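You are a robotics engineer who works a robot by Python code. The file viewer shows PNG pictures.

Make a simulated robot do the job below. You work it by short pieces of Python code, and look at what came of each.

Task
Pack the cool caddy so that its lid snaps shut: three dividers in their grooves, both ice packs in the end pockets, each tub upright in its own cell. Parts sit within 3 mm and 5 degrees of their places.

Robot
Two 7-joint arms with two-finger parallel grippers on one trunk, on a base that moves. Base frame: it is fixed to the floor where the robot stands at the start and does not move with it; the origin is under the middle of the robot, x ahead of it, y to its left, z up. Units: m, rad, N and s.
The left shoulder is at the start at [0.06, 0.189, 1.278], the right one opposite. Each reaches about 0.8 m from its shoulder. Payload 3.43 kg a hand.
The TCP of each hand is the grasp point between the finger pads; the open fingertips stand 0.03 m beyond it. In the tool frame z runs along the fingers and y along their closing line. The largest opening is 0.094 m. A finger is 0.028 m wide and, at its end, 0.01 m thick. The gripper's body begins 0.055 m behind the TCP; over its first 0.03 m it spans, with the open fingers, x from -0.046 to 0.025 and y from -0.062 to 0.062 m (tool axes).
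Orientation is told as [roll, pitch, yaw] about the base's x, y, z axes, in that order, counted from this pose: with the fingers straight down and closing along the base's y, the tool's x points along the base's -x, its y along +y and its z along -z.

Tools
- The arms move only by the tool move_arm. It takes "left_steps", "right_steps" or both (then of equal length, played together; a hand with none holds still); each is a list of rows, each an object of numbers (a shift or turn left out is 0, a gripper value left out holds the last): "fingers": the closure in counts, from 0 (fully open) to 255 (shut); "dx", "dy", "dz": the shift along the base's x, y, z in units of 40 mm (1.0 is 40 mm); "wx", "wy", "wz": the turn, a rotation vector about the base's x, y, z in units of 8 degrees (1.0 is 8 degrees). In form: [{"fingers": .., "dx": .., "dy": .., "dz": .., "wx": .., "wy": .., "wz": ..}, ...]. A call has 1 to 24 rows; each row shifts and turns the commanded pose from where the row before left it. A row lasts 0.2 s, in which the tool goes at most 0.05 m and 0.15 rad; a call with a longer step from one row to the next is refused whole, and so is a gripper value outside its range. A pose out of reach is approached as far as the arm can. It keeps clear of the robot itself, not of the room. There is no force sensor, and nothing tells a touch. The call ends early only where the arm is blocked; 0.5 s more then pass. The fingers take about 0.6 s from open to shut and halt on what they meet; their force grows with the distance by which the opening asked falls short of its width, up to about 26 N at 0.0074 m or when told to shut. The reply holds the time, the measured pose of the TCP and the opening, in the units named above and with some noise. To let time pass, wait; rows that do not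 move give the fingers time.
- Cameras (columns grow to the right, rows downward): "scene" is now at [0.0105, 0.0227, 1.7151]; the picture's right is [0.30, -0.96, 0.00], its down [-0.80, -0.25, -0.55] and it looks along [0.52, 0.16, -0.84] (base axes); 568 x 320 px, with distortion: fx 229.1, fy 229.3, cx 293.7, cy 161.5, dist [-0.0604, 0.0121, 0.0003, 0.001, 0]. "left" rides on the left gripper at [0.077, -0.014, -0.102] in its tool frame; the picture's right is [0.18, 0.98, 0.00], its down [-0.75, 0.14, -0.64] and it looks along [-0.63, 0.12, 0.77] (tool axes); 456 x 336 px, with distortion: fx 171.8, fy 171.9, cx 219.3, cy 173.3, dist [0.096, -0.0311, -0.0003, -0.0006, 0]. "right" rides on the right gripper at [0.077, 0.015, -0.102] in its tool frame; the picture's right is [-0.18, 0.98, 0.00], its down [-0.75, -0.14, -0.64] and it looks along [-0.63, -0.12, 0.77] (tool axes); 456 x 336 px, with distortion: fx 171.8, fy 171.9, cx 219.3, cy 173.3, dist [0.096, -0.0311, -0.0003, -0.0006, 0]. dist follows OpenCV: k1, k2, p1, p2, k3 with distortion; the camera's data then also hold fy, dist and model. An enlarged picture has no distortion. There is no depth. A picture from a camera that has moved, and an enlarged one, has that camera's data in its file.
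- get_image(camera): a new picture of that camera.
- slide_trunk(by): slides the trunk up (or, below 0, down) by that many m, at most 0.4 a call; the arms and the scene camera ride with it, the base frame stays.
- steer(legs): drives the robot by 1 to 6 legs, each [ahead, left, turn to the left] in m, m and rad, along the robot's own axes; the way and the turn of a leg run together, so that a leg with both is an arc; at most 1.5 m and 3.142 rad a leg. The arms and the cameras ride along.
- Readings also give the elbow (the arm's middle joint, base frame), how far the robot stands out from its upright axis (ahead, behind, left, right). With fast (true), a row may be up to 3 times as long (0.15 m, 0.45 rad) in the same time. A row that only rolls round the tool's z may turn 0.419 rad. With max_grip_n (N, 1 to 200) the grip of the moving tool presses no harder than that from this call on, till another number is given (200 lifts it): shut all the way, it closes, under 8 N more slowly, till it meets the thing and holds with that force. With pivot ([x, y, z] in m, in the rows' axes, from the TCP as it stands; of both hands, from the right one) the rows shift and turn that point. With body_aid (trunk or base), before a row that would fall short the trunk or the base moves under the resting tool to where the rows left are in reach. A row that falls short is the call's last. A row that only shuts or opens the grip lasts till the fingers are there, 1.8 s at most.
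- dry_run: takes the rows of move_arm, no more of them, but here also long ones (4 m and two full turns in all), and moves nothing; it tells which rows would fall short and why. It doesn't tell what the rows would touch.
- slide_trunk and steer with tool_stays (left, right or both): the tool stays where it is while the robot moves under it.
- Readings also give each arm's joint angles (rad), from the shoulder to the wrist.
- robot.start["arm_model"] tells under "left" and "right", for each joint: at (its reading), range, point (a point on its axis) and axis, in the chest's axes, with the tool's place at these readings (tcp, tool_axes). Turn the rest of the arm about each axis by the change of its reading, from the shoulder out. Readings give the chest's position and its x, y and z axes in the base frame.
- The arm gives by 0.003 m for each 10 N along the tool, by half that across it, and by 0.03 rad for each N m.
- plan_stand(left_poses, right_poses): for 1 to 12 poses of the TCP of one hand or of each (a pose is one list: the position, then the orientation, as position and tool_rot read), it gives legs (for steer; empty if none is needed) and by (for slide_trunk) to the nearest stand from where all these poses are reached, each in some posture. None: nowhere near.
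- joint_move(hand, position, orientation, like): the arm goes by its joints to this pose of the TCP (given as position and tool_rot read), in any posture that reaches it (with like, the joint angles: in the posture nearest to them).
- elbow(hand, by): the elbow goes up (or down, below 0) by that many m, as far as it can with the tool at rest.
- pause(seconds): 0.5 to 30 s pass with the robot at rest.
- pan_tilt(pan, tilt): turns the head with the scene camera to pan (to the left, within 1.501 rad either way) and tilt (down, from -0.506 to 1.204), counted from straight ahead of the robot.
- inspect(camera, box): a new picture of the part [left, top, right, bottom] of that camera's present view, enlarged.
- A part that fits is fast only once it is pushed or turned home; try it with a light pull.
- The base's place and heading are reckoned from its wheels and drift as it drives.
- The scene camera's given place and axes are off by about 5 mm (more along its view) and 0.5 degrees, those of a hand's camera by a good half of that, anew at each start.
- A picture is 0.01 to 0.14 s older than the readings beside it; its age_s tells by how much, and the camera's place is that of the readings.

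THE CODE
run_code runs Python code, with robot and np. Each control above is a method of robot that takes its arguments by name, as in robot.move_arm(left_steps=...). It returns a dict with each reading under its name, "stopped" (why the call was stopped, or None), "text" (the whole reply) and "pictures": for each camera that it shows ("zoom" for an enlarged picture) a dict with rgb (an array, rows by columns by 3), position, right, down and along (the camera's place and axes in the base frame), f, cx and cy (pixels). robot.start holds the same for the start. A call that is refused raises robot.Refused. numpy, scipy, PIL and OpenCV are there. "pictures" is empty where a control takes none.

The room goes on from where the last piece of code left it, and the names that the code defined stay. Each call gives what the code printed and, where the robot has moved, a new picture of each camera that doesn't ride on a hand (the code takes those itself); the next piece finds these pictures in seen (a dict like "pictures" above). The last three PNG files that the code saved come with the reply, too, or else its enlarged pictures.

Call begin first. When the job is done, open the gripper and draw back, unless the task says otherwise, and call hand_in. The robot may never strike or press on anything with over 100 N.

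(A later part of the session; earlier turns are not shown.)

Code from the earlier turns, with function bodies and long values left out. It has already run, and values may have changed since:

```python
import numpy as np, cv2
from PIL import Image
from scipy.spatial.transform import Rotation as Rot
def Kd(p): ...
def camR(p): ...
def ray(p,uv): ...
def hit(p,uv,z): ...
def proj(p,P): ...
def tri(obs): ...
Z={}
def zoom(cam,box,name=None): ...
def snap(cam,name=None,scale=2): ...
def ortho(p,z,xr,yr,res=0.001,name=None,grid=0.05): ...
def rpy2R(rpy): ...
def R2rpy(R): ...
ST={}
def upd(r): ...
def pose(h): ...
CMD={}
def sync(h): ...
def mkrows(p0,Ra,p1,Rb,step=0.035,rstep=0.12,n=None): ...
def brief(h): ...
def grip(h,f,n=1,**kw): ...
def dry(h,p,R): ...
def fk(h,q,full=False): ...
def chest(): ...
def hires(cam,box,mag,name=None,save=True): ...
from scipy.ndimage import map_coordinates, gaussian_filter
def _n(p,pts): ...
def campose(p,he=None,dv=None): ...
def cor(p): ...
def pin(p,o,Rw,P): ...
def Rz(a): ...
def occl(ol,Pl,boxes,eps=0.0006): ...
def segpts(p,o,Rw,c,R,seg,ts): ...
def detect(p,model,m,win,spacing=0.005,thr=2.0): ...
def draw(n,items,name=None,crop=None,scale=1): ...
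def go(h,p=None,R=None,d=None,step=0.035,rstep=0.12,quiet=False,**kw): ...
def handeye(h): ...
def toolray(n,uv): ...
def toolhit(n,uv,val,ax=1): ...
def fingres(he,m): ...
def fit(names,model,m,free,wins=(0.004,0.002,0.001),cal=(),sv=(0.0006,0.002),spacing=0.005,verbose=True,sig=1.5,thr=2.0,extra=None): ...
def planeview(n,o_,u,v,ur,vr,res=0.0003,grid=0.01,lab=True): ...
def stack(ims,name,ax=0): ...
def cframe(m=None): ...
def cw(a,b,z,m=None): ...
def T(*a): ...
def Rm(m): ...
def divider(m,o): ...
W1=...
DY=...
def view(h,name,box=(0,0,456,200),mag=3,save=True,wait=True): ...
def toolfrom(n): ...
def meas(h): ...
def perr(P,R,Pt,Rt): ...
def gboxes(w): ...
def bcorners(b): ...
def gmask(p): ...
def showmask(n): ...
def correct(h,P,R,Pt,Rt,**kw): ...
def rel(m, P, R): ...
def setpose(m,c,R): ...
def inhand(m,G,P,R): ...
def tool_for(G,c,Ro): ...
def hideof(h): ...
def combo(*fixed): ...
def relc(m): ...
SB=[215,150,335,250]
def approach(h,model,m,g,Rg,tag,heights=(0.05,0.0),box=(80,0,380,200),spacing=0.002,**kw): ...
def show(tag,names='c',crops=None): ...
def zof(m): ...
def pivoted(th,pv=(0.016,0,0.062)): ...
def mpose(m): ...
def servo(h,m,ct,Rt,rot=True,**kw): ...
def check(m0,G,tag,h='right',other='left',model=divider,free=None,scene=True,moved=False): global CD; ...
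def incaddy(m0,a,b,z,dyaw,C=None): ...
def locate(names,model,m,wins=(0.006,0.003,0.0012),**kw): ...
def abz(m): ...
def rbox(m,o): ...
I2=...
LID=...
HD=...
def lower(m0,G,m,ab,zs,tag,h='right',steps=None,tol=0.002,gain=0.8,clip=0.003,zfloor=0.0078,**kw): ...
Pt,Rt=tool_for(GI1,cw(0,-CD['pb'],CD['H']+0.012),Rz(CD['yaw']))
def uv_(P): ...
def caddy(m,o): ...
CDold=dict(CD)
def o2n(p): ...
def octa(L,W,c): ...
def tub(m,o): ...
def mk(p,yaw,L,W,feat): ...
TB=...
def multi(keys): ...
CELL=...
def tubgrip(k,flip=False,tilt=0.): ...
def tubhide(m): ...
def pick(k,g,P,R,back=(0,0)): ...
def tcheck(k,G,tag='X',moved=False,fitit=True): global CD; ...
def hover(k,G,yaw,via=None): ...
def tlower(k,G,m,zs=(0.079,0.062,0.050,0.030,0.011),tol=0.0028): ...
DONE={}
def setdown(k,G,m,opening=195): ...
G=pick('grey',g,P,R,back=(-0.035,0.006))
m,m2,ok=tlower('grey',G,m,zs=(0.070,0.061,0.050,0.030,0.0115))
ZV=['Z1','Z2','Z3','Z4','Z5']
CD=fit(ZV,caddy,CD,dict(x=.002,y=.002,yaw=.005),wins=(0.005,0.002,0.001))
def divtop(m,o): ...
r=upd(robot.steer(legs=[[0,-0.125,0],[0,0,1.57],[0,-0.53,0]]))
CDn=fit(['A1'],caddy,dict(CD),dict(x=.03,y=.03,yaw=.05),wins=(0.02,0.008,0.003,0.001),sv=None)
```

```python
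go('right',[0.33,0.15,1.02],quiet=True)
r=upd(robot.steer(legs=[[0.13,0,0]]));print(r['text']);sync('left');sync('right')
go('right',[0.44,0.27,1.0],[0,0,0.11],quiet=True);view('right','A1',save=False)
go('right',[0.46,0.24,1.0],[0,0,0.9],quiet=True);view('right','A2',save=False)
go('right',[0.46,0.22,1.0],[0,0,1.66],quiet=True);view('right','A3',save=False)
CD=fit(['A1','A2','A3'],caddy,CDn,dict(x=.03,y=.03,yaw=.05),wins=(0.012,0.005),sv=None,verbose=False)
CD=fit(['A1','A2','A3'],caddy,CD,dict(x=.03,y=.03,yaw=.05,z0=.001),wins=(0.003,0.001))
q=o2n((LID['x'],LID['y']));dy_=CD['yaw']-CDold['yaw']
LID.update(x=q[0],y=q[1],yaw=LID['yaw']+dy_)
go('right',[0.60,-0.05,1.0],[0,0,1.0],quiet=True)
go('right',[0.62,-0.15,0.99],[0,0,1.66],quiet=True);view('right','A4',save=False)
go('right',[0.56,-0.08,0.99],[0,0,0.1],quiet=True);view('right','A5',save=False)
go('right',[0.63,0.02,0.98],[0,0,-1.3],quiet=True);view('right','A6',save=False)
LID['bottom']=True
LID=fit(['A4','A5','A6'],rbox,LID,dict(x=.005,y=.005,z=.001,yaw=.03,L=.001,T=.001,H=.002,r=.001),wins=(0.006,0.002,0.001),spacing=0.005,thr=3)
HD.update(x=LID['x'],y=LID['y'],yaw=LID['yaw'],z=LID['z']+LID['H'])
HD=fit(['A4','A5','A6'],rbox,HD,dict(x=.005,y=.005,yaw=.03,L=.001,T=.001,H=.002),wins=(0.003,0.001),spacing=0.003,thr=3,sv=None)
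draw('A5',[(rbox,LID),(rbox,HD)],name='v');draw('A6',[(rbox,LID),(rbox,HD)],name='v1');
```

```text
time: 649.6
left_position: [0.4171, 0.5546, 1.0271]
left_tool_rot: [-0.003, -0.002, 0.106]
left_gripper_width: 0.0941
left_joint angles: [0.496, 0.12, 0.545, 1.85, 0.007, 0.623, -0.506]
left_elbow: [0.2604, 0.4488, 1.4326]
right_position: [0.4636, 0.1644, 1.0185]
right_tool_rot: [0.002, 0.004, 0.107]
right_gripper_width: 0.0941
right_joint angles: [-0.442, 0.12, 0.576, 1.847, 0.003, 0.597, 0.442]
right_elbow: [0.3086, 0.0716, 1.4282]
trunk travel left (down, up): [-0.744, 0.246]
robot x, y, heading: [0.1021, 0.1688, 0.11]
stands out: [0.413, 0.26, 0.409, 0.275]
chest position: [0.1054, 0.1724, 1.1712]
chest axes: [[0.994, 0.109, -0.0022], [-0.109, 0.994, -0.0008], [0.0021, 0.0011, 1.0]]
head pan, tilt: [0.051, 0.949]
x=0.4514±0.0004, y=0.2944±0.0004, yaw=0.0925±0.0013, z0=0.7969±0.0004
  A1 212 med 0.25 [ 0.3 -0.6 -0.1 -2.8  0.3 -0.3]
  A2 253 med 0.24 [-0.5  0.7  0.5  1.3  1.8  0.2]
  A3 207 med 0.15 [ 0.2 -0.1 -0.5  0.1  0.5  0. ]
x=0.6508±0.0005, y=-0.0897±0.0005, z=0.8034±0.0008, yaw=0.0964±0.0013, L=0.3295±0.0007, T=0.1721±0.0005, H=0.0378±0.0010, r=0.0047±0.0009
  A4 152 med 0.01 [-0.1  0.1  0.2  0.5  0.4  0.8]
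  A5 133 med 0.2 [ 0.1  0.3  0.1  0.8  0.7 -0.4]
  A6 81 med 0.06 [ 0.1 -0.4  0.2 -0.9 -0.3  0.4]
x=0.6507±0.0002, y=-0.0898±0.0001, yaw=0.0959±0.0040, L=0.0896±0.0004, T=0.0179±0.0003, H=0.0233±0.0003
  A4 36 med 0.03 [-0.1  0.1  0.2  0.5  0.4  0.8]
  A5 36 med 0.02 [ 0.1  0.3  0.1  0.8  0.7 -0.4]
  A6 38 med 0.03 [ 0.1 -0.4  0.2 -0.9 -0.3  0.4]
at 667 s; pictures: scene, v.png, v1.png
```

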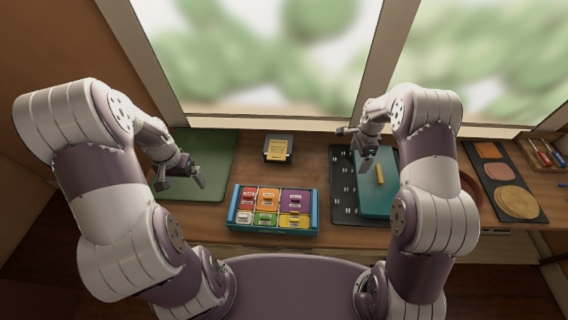

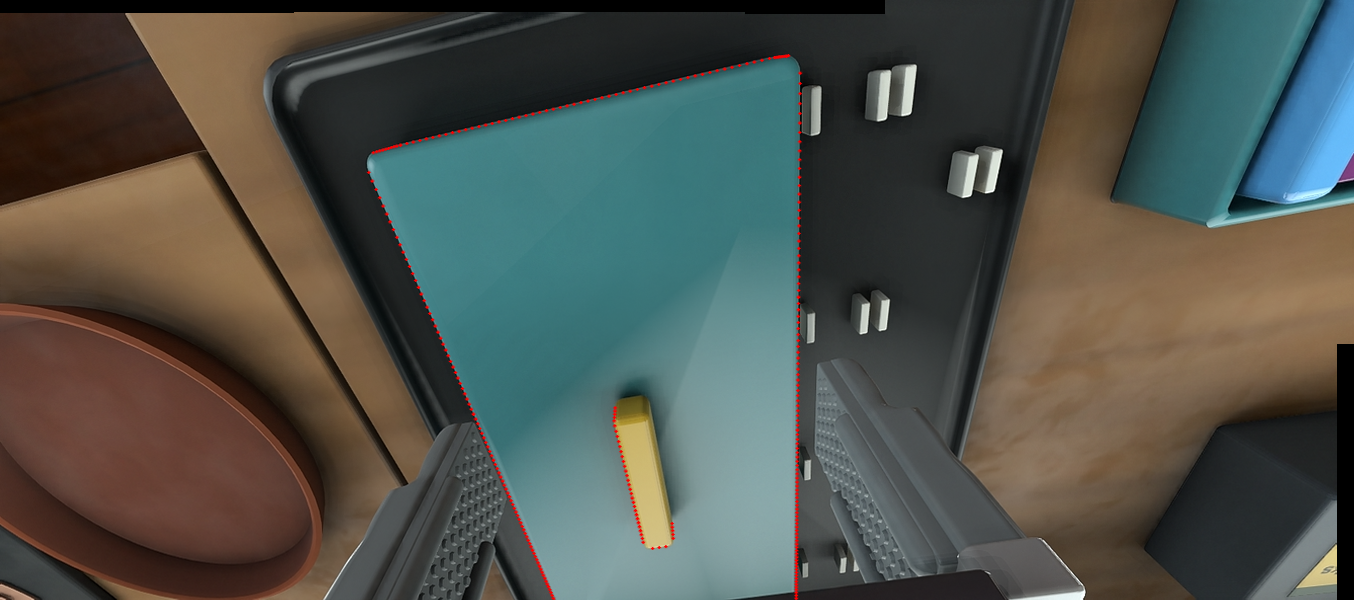

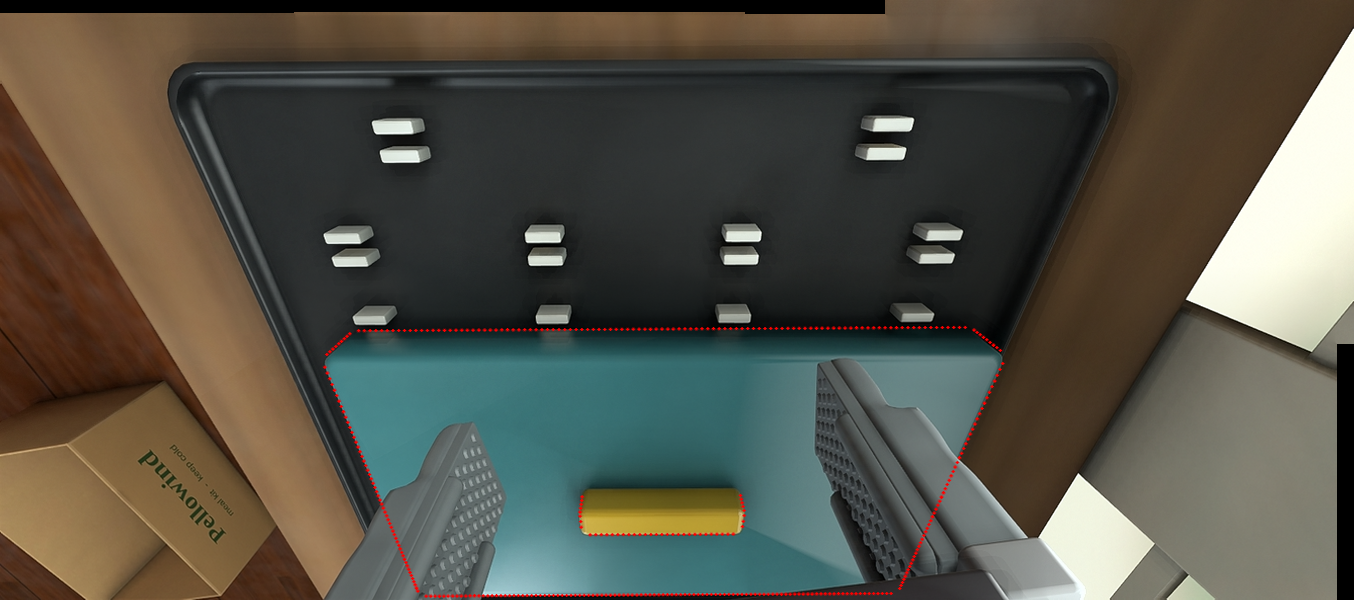

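```python
def lid(m,o):
    c,R,segs,_=rbox(m,o)
    h=setpose(dict(HD,bottom=False),c+R@np.array([0,0,m['H']]),R);c2,R2,s2,_=rbox(h,o)
    segs=segs+[(np.array(a[0])+[0,0,m['H']],np.array(a[1])+[0,0,m['H']])+tuple(a[2:]) for a in s2]
    return c,R,segs,[]
grip('right',145)
gL=np.array([LID['x'],LID['y'],0.8645-0.018+0.03]);Rg=rpy2R([0,0,LID['yaw']])
go('right',gL+[-0.01,0,0.09],Rg)
P,R=approach('right',lid,LID,gL,Rg,'P',heights=(0.05,0.02),box=(0,0,456,200),spacing=0.003,thr=3)
```

```text
right width 0.0406 None
right p=[ 0.6423 -0.0907  0.9674] rpy=[0.002 0.001 0.102] w=0.0406 q=[0.288, 0.641, 0.428, 1.304, 0.003, 0.766, -0.283] err [ 1.5 -1.   0.9] [0.002 0.001 0.006]
_d=0.0000±1.0000
  P0 144 med 0.02 [ 0.1 -0.4  1.2 -1.2 -0.1 -1.2]
at 0.05 (array([ 0.3, -3.2,  1.3]), array([-0.1, -1.1,  1.5]))
right p=[ 0.6518 -0.0888  0.895 ] rpy=[ 0.    -0.001  0.096] w=0.0406 q=[0.278, 0.82, 0.452, 1.201, 0.002, 0.665, -0.269] err [ 1.4 -2.3 -0.2] [ 0.    -0.002  0.001]
_d=0.0000±1.0000
  P1 135 med 0.01 [-0.5 -0.2  1.4  0.4  1.  -0.1]
at 0.02 (array([0.9, 0.1, 0.2]), array([ 1. , -1.8,  1.4]))
at 674 s; pictures: scene, v.png
```

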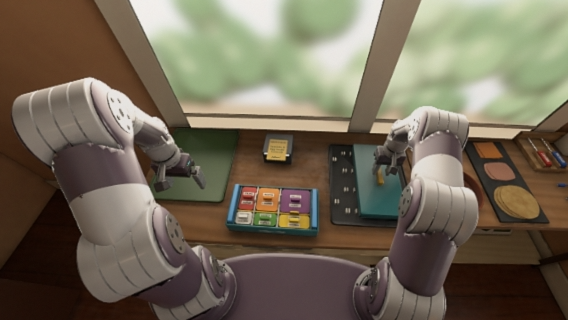

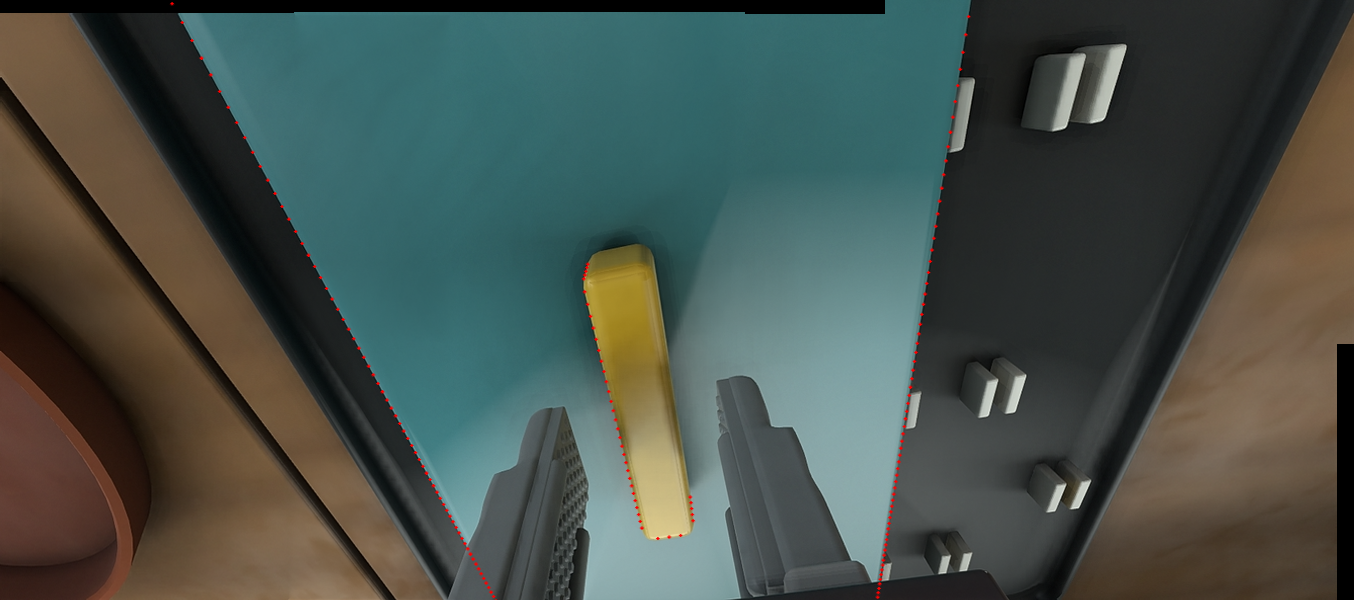

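```python
correct('right',P,R,gL+[0,0,0.02],R,step=0.005,quiet=True);go('right',d=[0,0,-0.02],step=0.007)
grip('right',255)
view('right','P2',save=False);locate(['P2'],lid,LID,spacing=0.003,thr=3,wins=(0.003,0.001))
P,R=toolfrom('P2');GL=rel(LID,P,R);print(GL)
go('right',d=[0,0,0.025],step=0.005)
go('right',d=[-0.01,0,0.07],step=0.015)
view('right','P3',save=False);P,R=toolfrom('P3')
m=fit(['P3'],lid,inhand(LID,GL,P,R),dict(x=.001,y=.001,z=.002,yaw=.01,pitch=.02,roll=.01),wins=(0.003,0.001),sv=None,spacing=0.003,thr=3);print(rel(m,P,R))
draw('P3',[(lid,m)],name='v');
```

```text
right p=[ 0.6498 -0.0874  0.8764] rpy=[ 0.    -0.001  0.096] w=0.0406 q=[0.279, 0.864, 0.463, 1.182, 0.003, 0.632, -0.269] err [ 0.3 -0.8  1.5] [ 0.    -0.002  0.001]
right width 0.0176 None
_d=0.0000±1.0000
  P2 116 med 0.01 [ 0.2 -0.9  0.7 -1.3  1.1  0.5]
(array([-0.0011, -0.0002,  0.0732]), array([[-1.    , -0.0008, -0.0017],
       [-0.0008,  1.    , -0.0005],
       [ 0.0017, -0.0005, -1.    ]]))
right p=[ 0.6493 -0.0893  0.9019] rpy=[0.002 0.001 0.096] w=0.0177 q=[0.278, 0.805, 0.452, 1.211, 0.002, 0.672, -0.269] err [-0.2 -2.7  2. ] [0.002 0.    0.001]
right p=[ 0.6401 -0.0881  0.9721] rpy=[0.002 0.001 0.096] w=0.0177 q=[0.281, 0.63, 0.428, 1.309, 0.002, 0.771, -0.271] err [ 0.6 -1.5  2.2] [0.002 0.    0.001]
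x=0.6419±0.0003, y=-0.0887±0.0001, z=0.8982±0.0001, yaw=0.0968±0.0010, pitch=-0.0015±0.0016, roll=0.0013±0.0018
  P3 116 med 0.0 [0. 0. 0. 0. 0. 0.]
(array([-0.0009, -0.0001,  0.0731]), array([[-1.    , -0.0005, -0.0005],
       [-0.0005,  1.    , -0.0001],
       [ 0.0005, -0.0001, -1.    ]]))
at 680 s; pictures: scene, v.png
```

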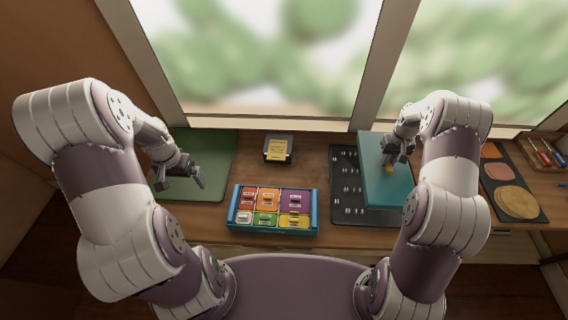

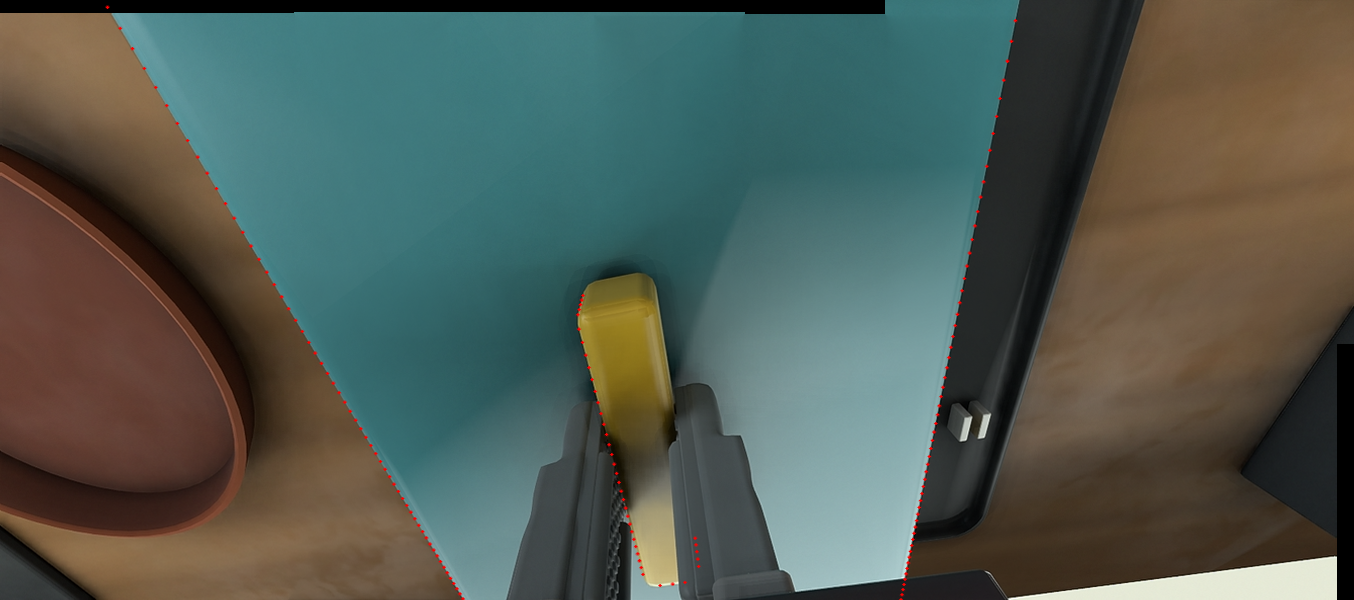

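```python
GL=(np.array([-0.001,-0.0001,0.0732]),np.diag([-1.,1,-1]))
go('left',[0.47,0.64,1.0],[0,0,-0.9],quiet=True)
go('left',[0.53,0.60,0.96],Rz(-1.75)@rpy2R([0,-0.3,0]))
RL=Rz(CD['yaw']+np.pi/2)
Pt,Rt=tool_for(GL,cw(0,0,0.090),RL)
go('right',[0.56,-0.05,0.98],[0,0,0.8],quiet=True,step=0.02,rstep=0.07)
go('right',[0.50,0.02,0.98],Rt,quiet=True,step=0.02,rstep=0.07)
go('right',[Pt[0],Pt[1],0.975],Rt,quiet=True,step=0.025)
go('right',Pt,Rt,step=0.01)
SB=[215,165,335,250]
view('left','B1');hires('scene',SB,6,'B2');view('right','B3',save=False,wait=False);
```

```text
!!! STOPPED None ['left hand out of reach, approached as far as the arm can: row 8 (row 8: joint 6 at its end (1 is at the shoulder); short by 0.008 m and 0.087 rad)']
left p=[0.523  0.6037 0.9634] rpy=[-0.008 -0.278 -1.67 ] w=0.0941 q=[0.539, 0.826, 0.255, 1.304, 0.239, 0.965, -2.477] err [-7.   3.7  3.4] [0.023 0.005 0.078]
Traceback (most recent call last):
  File "code96", line 4, in <module>
    go('left',[0.53,0.60,0.96],Rz(-1.75)@rpy2R([0,-0.3,0]))
    ~~^^^^^^^^^^^^^^^^^^^^^^^^^^^^^^^^^^^^^^^^^^^^^^^^^^^^^
  File "code20", line 21, in go
    if not ok and STRICT: raise RuntimeError('move fell short')
                          ^^^^^^^^^^^^^^^^^^^^^^^^^^^^^^^^^^^^^
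RuntimeError: move fell short
at 685 s; pictures: scene
```

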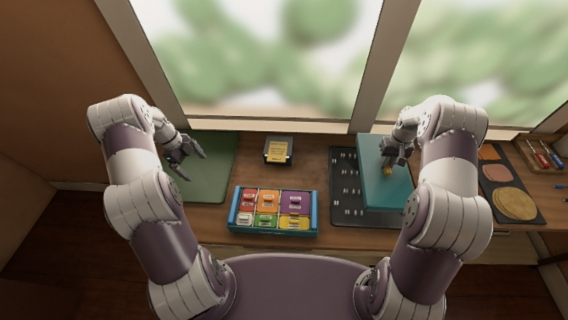

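```python
go('left',[0.49,0.57,0.96],Rz(-1.6)@rpy2R([0,-0.25,0]))
RL=Rz(CD['yaw']+np.pi/2)
Pt,Rt=tool_for(GL,cw(0,0,0.090),RL)
go('right',[0.56,-0.05,0.98],[0,0,0.8],quiet=True,step=0.02,rstep=0.07)
go('right',[0.50,0.02,0.98],Rt,quiet=True,step=0.02,rstep=0.07)
go('right',[Pt[0],Pt[1],0.975],Rt,quiet=True,step=0.025)
go('right',Pt,Rt,step=0.01)
SB=[215,165,335,250]
view('left','B1');hires('scene',SB,6,'B2');view('right','B3',save=False,wait=False);
```

```text
left p=[0.4905 0.5702 0.9608] rpy=[ 0.001 -0.246 -1.599] w=0.0941 q=[0.522, 0.648, 0.361, 1.532, 0.283, 0.768, -2.45] err [0.5 0.2 0.8] [ 0.004 -0.001  0.001]
right p=[0.4519 0.2914 0.9604] rpy=[ 0.    -0.003  1.659] w=0.0177 q=[-0.731, 0.386, 0.654, 1.477, 0.005, 0.62, -0.82] err [ 0.5 -2.   0.3] [ 0.003  0.    -0.004]
at 696 s; pictures: scene, B1.png, B2.png
```

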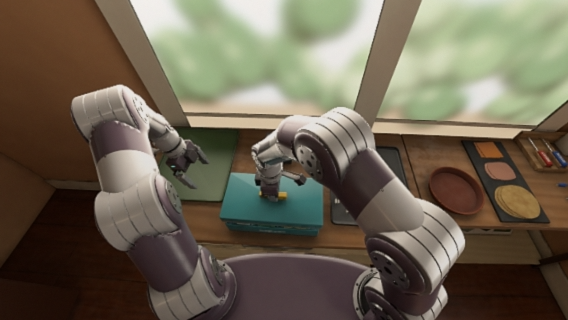

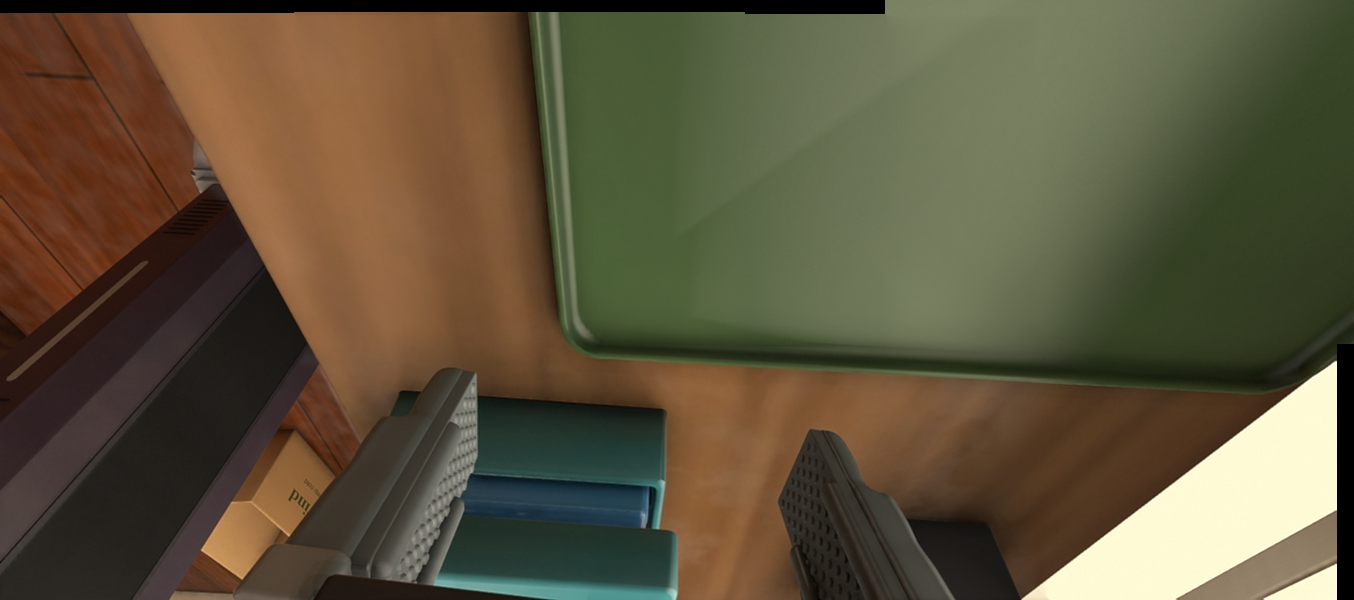

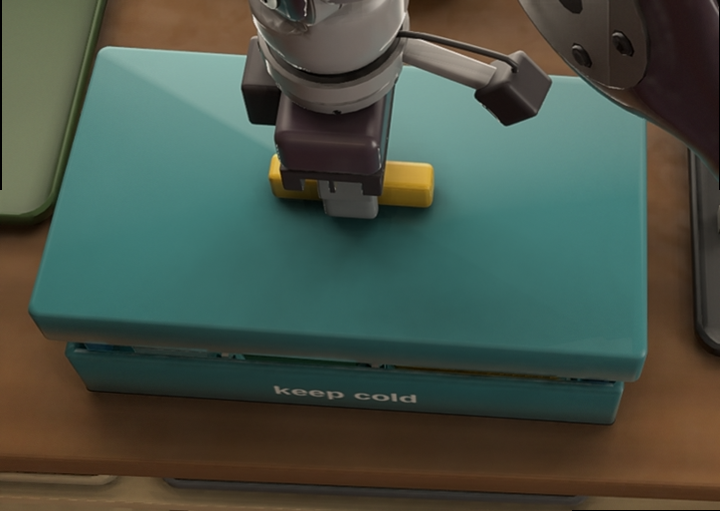

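```python
q=cw(0.005,0.24,0);go('left',[q[0],q[1],0.96],Rz(-1.55)@rpy2R([0,-0.32,0]))
def shell(C=None):
    C=C or CD;return dict(x=C['x'],y=C['y'],z=C['z0'],yaw=C['yaw']+np.pi/2,L=2*C['B'],T=2*C['A'],H=C['H'],r=0.002,feat='teal')
def boxhide(m,e=0.001):
    c,R=mpose(m);return [bcorners(((-m['L']/2-e,-m['T']/2-e,-e),(m['L']/2+e,m['T']/2+e,m['H']+e)))@R.T+c]
SDV=[Z['H3']['dv'].copy()]
def lcheck(tag='C',m0=None,pics=True,held=True):
    view('left',tag+'b',save=False);hires('scene',SB,6,tag+'c',save=False)
    if held:
        view('right',tag+'a',save=False,wait=False);P,R=meas('right');m=inhand(LID,GL,P,R);print('reading',relc(m),'tool-cmd',perr(P,R,*CMD['right']))
        mo=fit([tag+'a'],lid,inhand(LID,GL,*toolfrom(tag+'a')),dict(x=.001,y=.001,z=.003,yaw=.01,pitch=.02,roll=.01),wins=(0.003,0.001),sv=None,spacing=0.004,thr=3,verbose=False);g_=rel(mo,*toolfrom(tag+'a'));print('in hand',np.round(g_[0]*1000,1),np.round(Rot.from_matrix(g_[1]@GL[1].T).as_rotvec()*1000,1))
    else: m=m0
    hr=hideof('right')
    Z[tag+'b']['hide']=boxhide(m,0.002)+hr;Z[tag+'c']['hide']=boxhide(m,0.002)+hr;Z[tag+'c']['dv']=SDV[0].copy()
    locate([tag+'b'],rbox,shell(),wins=(0.004,0.002,0.001),spacing=0.003,verbose=False,thr=3)
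    locate([tag+'c'],rbox,shell(),wins=(0.006,0.003,0.0015),spacing=0.003,sv=(0.004,0.006),verbose=False,thr=3);SDV[0]=Z[tag+'c']['dv'].copy()
    for k in'bc':Z[tag+k]['hide']=hr;Z[tag+k].pop('_I')
    out={}
    for nm,V in(('left',[tag+'b']),('scene',[tag+'c']),('both',[tag+'b',tag+'c'])):
        out[nm]=fit(V,lid,dict(m,bottom=False),dict(x=.002,y=.002,z=.001 if nm!='both' else .002,yaw=.006,pitch=.003,roll=.003),wins=(0.003,0.0015,0.001),sv=None,spacing=0.003,thr=3,verbose=False);print(nm,relc(out[nm]))
    if pics: draw(tag+'b',[(lid,out['both']),(rbox,shell())],name='v1',crop=(300,150,1000,600),scale=1.5);draw(tag+'c',[(lid,out['both']),(rbox,shell())],name='v2',scale=1.5)
    return out['both']
m=lcheck();print(Z['Cb']['dv']*1000,Z['Cc']['dv']*1000)
```

```text
left p=[0.4354 0.5325 0.9633] rpy=[-0.005 -0.314 -1.551] w=0.0941 q=[0.553, 0.438, 0.464, 1.759, 0.382, 0.712, -2.532] err [ 1.2 -1.3  3.3] [ 0.006  0.005 -0.003]
reading a=0.7 b=-1.8 z=90.5 mm; dyaw=-5.3 pitch=-4.2 roll=-0.3 mrad tool-cmd (array([ 0.8, -2.1,  0.5]), array([ 4.2,  0.1, -5.3]))
in hand [-1.1 -0.2 73.1] [-0.1  1.1  0.5]
left a=-1.0 b=-1.8 z=90.2 mm; dyaw=-3.5 pitch=-3.8 roll=-0.2 mrad
scene a=-0.7 b=-2.0 z=96.1 mm; dyaw=-4.7 pitch=-8.7 roll=0.7 mrad
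both a=-1.4 b=-2.2 z=97.3 mm; dyaw=-6.3 pitch=-6.3 roll=0.2 mrad
[-0.0815 -0.0439  0.0567 -0.2328  0.363  -0.0657] [-2.832  -5.1897  9.8305 -3.3052 -2.3238 -4.0368]
at 699 s; pictures: scene, v1.png, v2.png
```

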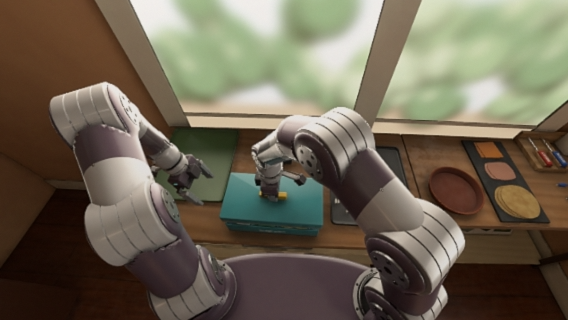

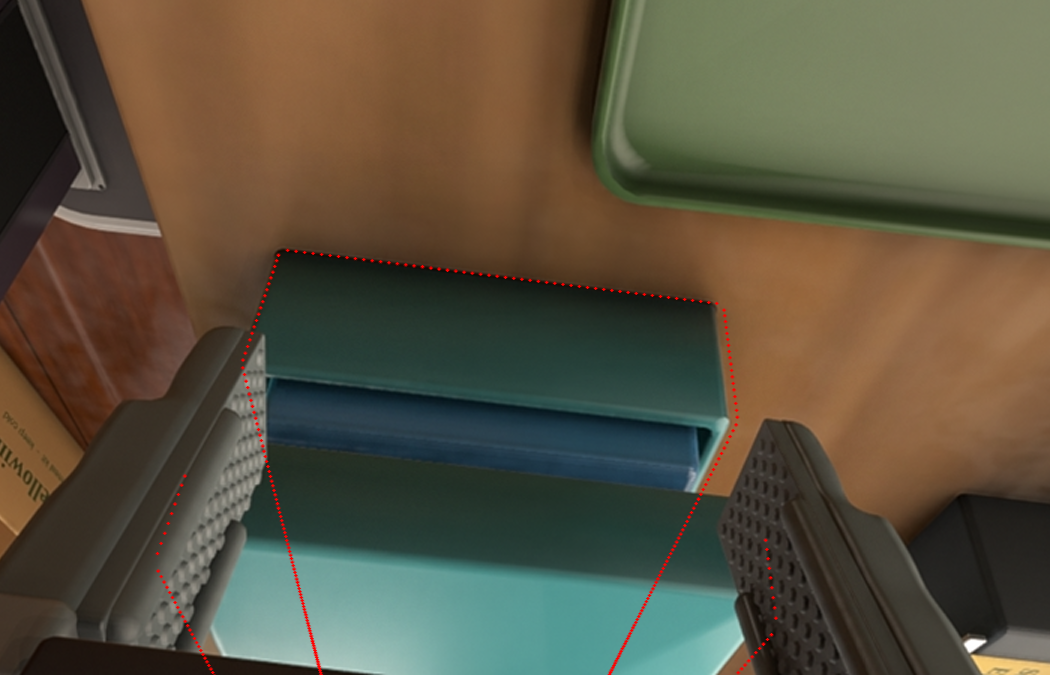

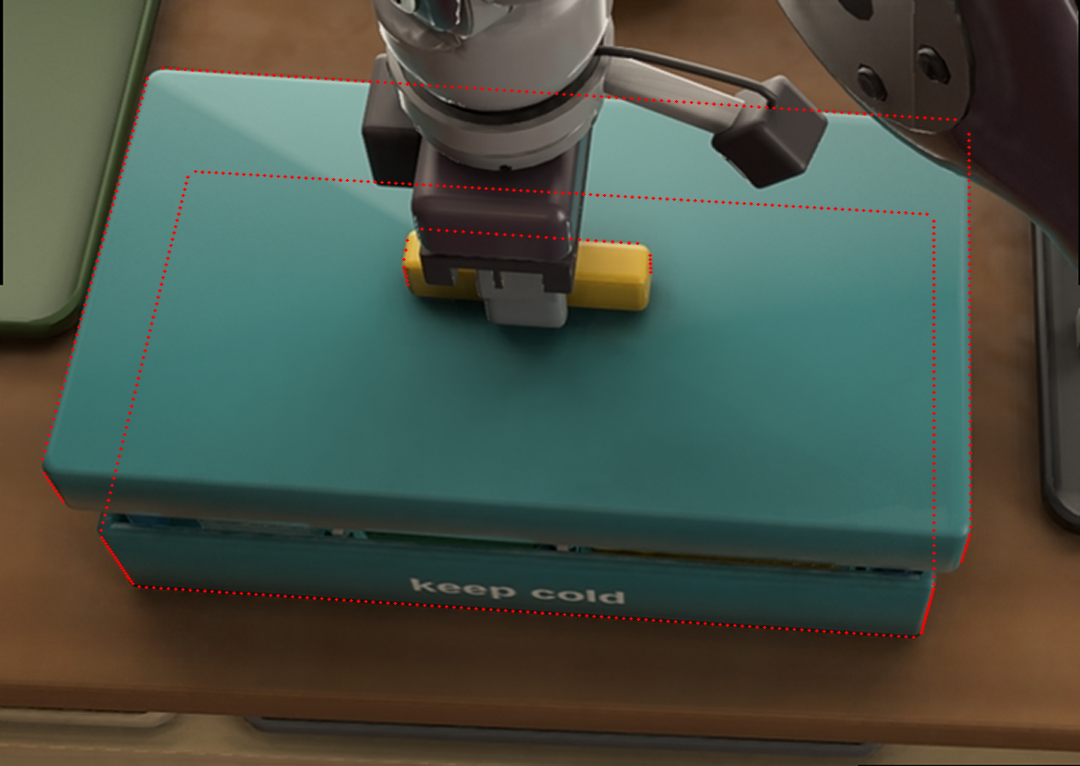

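```python
grip('left',250)
Pback=CMD['right'][0].copy()
go('right',d=[0,0,0.012],quiet=True)
go('right',[0.50,-0.03,0.975],quiet=True,step=0.025)
view('left','REFb',save=False);hires('scene',SB,6,'REFc',save=False);Z['REFc']['dv']=Z['H3']['dv'].copy()
Z['REFc']['hide']=hideof('right')+boxhide(inhand(LID,GL,*pose('right')),0.004)
locate(['REFb'],caddy,CD,wins=(0.004,0.002,0.001));locate(['REFc'],caddy,CD,wins=(0.006,0.003,0.0015),sv=(0.004,0.006))
draw('REFb',[(caddy,CD)],name='v1',crop=(300,150,1000,600),scale=1.5);draw('REFc',[(caddy,CD)],name='v2',scale=1.5)
go('right',Pback+[0,0,0.012],quiet=True,step=0.025);go('right',Pback,step=0.01)
```

```text
left width 0.0021 None
_d=0.0000±1.0000
  REFb 88 med 0.06 [ 0.4  0.7 -0.1  1.6 -1.   0.7]
_d=0.0000±1.0000
  REFc 379 med 0.23 [ 1.1 -3.   5.3 -5.6  0.4 -4.4]
right p=[0.4512 0.293  0.9622] rpy=[ 0.    -0.004  1.662] w=0.0177 q=[-0.733, 0.398, 0.628, 1.492, 0.005, 0.62, -0.826] err [-0.2 -0.4  2.1] [ 0.004  0.    -0.001]
at 708 s; pictures: scene, v1.png, v2.png
```

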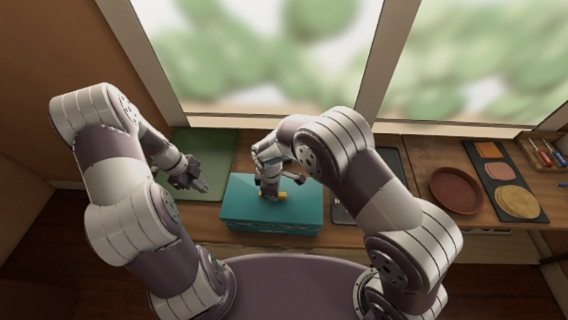

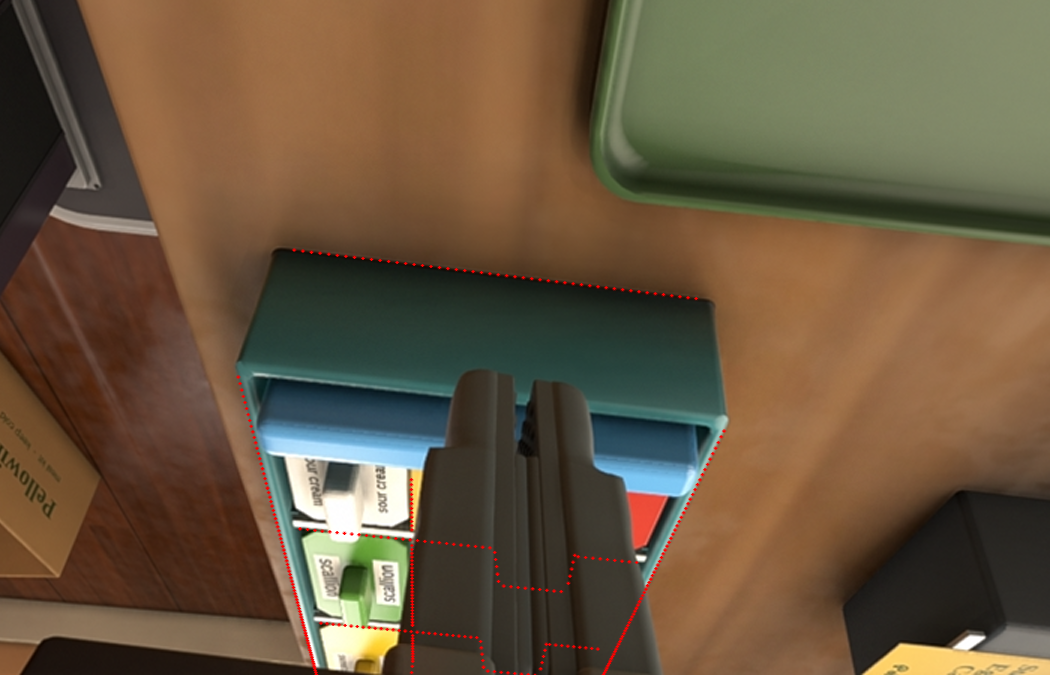

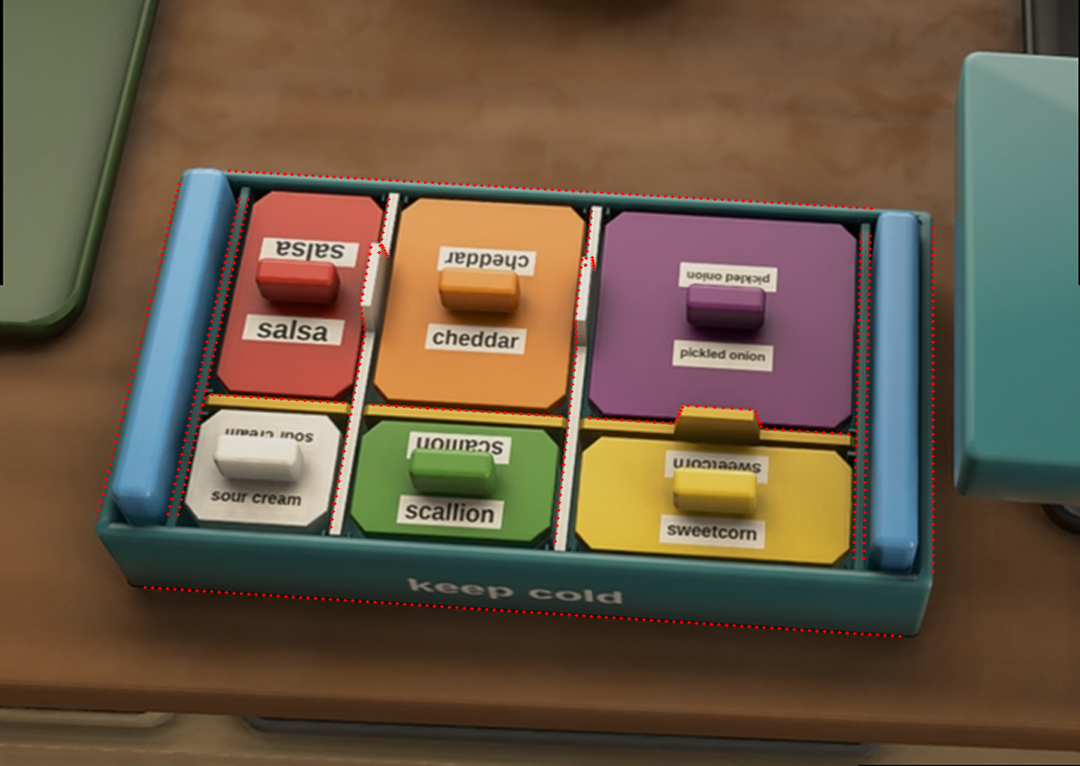

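```python
def shift(ref,new,box):
    def gi(p):
        I=gaussian_filter(p['rgb'].astype(np.float32),(1,1,0));F=np.log(I+12);return np.concatenate([np.gradient(F,axis=0),np.gradient(F,axis=1)],-1).astype(np.float32)
    A,B=gi(Z[ref]),gi(Z[new]);l,t,r_,b=box;k=14
    C=sum(cv2.matchTemplate(np.ascontiguousarray(B[t-k:b+k,l-k:r_+k,i]),np.ascontiguousarray(A[t:b,l:r_,i]),cv2.TM_CCORR) for i in range(6))
    i,j=np.unravel_index(C.argmax(),C.shape);f=lambda a,b_,c:(a-c)/(2*(a-2*b_+c))
    return np.array([j-k+f(C[i,j-1],C[i,j],C[i,j+1]),i-k+f(C[i-1,j],C[i,j],C[i+1,j])])
def tie(ref,new,boxes):
    S=np.array([shift(ref,new,b) for b in boxes]);d=S.mean(0);p=Z[new];r=Z[ref]
    for k in('position','right','down','along','dv'):p[k]=np.array(r[k]).copy()
    p['cx']=r['cx']+d[0];p['cy']=r['cy']+d[1];return np.round(S,1).tolist()
def lidb(m,o):
    c,R,segs,b=lid(m,o)
    return c,R,[a[:5]+(bool(a[5] and abs(a[0][2]-a[1][2])<1e-6),) for a in segs],b
def lcheck(tag='C',m0=None,pics=True,held=True):
    view('left',tag+'b',save=False);hires('scene',SB,6,tag+'c',save=False)
    if held:
        view('right',tag+'a',save=False,wait=False);P,R=meas('right');m=inhand(LID,GL,P,R);print('reading',relc(m),'tool-cmd',perr(P,R,*CMD['right']))
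        mo=fit([tag+'a'],lid,inhand(LID,GL,*toolfrom(tag+'a')),dict(x=.001,y=.001,z=.003,yaw=.01,pitch=.02,roll=.01),wins=(0.003,0.001),sv=None,spacing=0.004,thr=3,verbose=False);g_=rel(mo,*toolfrom(tag+'a'));print('   in hand',np.round(g_[0]*1000,1),np.round(Rot.from_matrix(g_[1]@GL[1].T).as_rotvec()*1000,1))
    else: m=m0
    print('   shifts',tie('REFb',tag+'b',[(465,300,515,345),(745,335,795,375)]),tie('REFc',tag+'c',[(265,383,425,412)]))
    hr=hideof('right')
    for k in'bc':Z[tag+k]['hide']=hr
    out={}
    for nm,V in(('left',[tag+'b']),('scene',[tag+'c']),('both',[tag+'b',tag+'c'])):
        out[nm]=fit(V,lidb,dict(m,bottom=False),dict(x=.002,y=.002,z=.0005 if nm!='both' else .001,yaw=.006,pitch=.003,roll=.003),wins=(0.003,0.0015,0.001),sv=None,spacing=0.003,thr=3,verbose=False);print('  ',nm,relc(out[nm]))
    if pics: draw(tag+'b',[(lid,out['both'])],name='v1',crop=(300,150,1000,600),scale=1.5);draw(tag+'c',[(lid,out['both'])],name='v2',scale=1.5)
    return out['both']
m=lcheck(pics=False)
c,ea,eb,ez=cframe();e=-abz(m)
go('right',d=e[0]*ea+e[1]*eb,step=0.002,quiet=True);go('right',d=[0,0,0.065-zof(m)],step=0.004)
m=lcheck()
```

```text
reading a=0.3 b=-1.4 z=92.1 mm; dyaw=-0.3 pitch=-4.4 roll=0.6 mrad tool-cmd (array([ 0.5, -1.7,  2.1]), array([ 4.3,  1. , -0.3]))
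   in hand [-1.1 -0.2 73.1] [-0.1  0.9  0.3]
   shifts [[0.2, 1.2], [-0.7, 1.1]] [[1.6, 0.1]]
   left a=0.8 b=-1.4 z=91.5 mm; dyaw=0.1 pitch=-1.3 roll=0.6 mrad
   scene a=-0.0 b=-1.5 z=92.8 mm; dyaw=0.5 pitch=-5.7 roll=0.9 mrad
   both a=-0.3 b=-1.6 z=93.1 mm; dyaw=0.4 pitch=-4.3 roll=0.7 mrad
right p=[0.4504 0.2931 0.9333] rpy=[ 0.002 -0.004  1.662] w=0.0177 q=[-0.735, 0.461, 0.653, 1.464, 0.005, 0.56, -0.826] err [-1.1 -1.9  1.3] [ 0.004  0.002 -0.001]
reading a=-0.4 b=-0.4 z=62.8 mm; dyaw=-0.4 pitch=-3.0 roll=1.5 mrad tool-cmd (array([-0.4, -2.2,  0.9]), array([ 2.9,  1.8, -0.4]))
   in hand [-1.1 -0.2 73.1] [-0.2  1.1  0.3]
   shifts [[0.2, 1.2], [-0.6, 1.1]] [[1.6, 0.1]]
   left a=0.4 b=-0.3 z=62.5 mm; dyaw=-1.1 pitch=-2.0 roll=1.5 mrad
   scene a=0.0 b=-0.6 z=63.9 mm; dyaw=0.9 pitch=-6.1 roll=1.6 mrad
   both a=0.6 b=-0.2 z=62.8 mm; dyaw=0.0 pitch=-1.7 roll=1.7 mrad
at 714 s; pictures: scene, v1.png, v2.png
```

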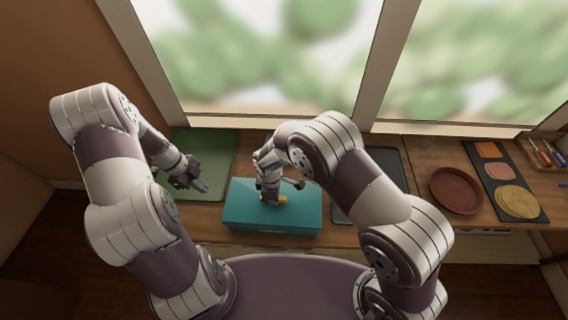

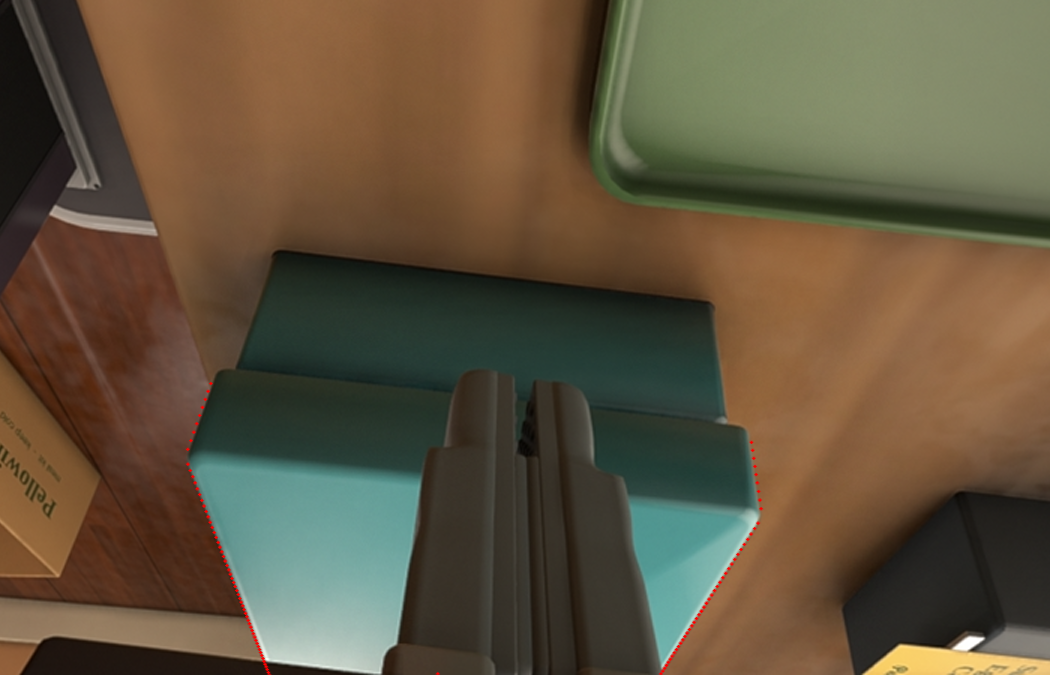

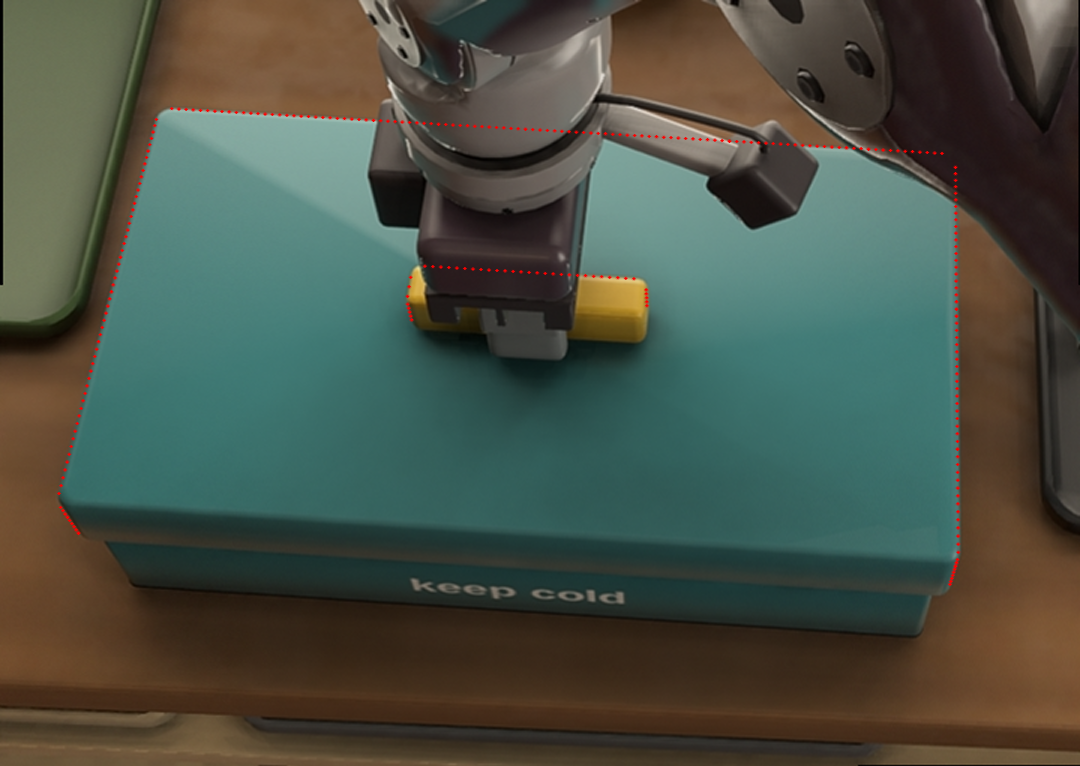

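```python
def stepdown(n,dz,lagmax):
    for i in range(n):
        go('right',d=[0,0,-dz],step=0.001,quiet=True)
        P,R=meas('right');m=inhand(LID,GL,P,R);lag=P[2]-CMD['right'][0][2]
        print(relc(m),'lag %.1f'%(lag*1000),ST['right_gripper_width'])
        if lag>lagmax: break
    return m
m=stepdown(12,0.002,0.0035)
m=lcheck()
```

```text
a=0.1 b=0.4 z=60.6 mm; dyaw=-0.5 pitch=-4.0 roll=1.3 mrad lag 0.7 0.0177
a=0.2 b=-0.3 z=60.2 mm; dyaw=-0.5 pitch=-4.0 roll=1.6 mrad lag 2.3 0.0177
a=0.3 b=-0.4 z=57.6 mm; dyaw=-0.1 pitch=-3.5 roll=1.7 mrad lag 1.7 0.0177
a=0.4 b=-0.2 z=55.1 mm; dyaw=1.4 pitch=-3.1 roll=0.5 mrad lag 1.3 0.0177
a=-0.1 b=0.6 z=52.1 mm; dyaw=1.6 pitch=-3.2 roll=0.6 mrad lag 0.2 0.0177
a=0.2 b=-0.1 z=50.8 mm; dyaw=1.1 pitch=-1.9 roll=4.6 mrad lag 0.9 0.0177
a=0.3 b=0.0 z=51.0 mm; dyaw=1.0 pitch=-0.5 roll=0.7 mrad lag 3.1 0.0177
right p=[0.4511 0.2929 0.9208] rpy=[0.001 0.002 1.664] w=0.0177 q=[-0.735, 0.496, 0.66, 1.445, 0.0, 0.539, -0.819] err [-0.4 -2.1  4.8] [-0.002  0.001  0.001]
a=0.0 b=0.0 z=51.0 mm; dyaw=0.9 pitch=0.7 roll=0.9 mrad lag 5.2 0.0177
reading a=0.0 b=0.0 z=51.0 mm; dyaw=1.0 pitch=0.7 roll=0.8 mrad tool-cmd (array([-0.1, -1.5,  5.2]), array([-0.7,  0.8,  1. ]))
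   in hand [-1.1 -0.1 73.1] [ 0.1 -0.8 -0.4]
   shifts [[1.2, 1.0], [0.4, 0.9]] [[1.7, -1.1]]
   left a=0.3 b=-0.0 z=50.4 mm; dyaw=-0.3 pitch=3.0 roll=0.9 mrad
   scene a=-0.3 b=-0.2 z=51.3 mm; dyaw=0.6 pitch=-1.0 roll=0.6 mrad
   both a=0.4 b=-0.0 z=50.4 mm; dyaw=0.2 pitch=1.4 roll=1.0 mrad
at 726 s; pictures: scene, v1.png, v2.png
```

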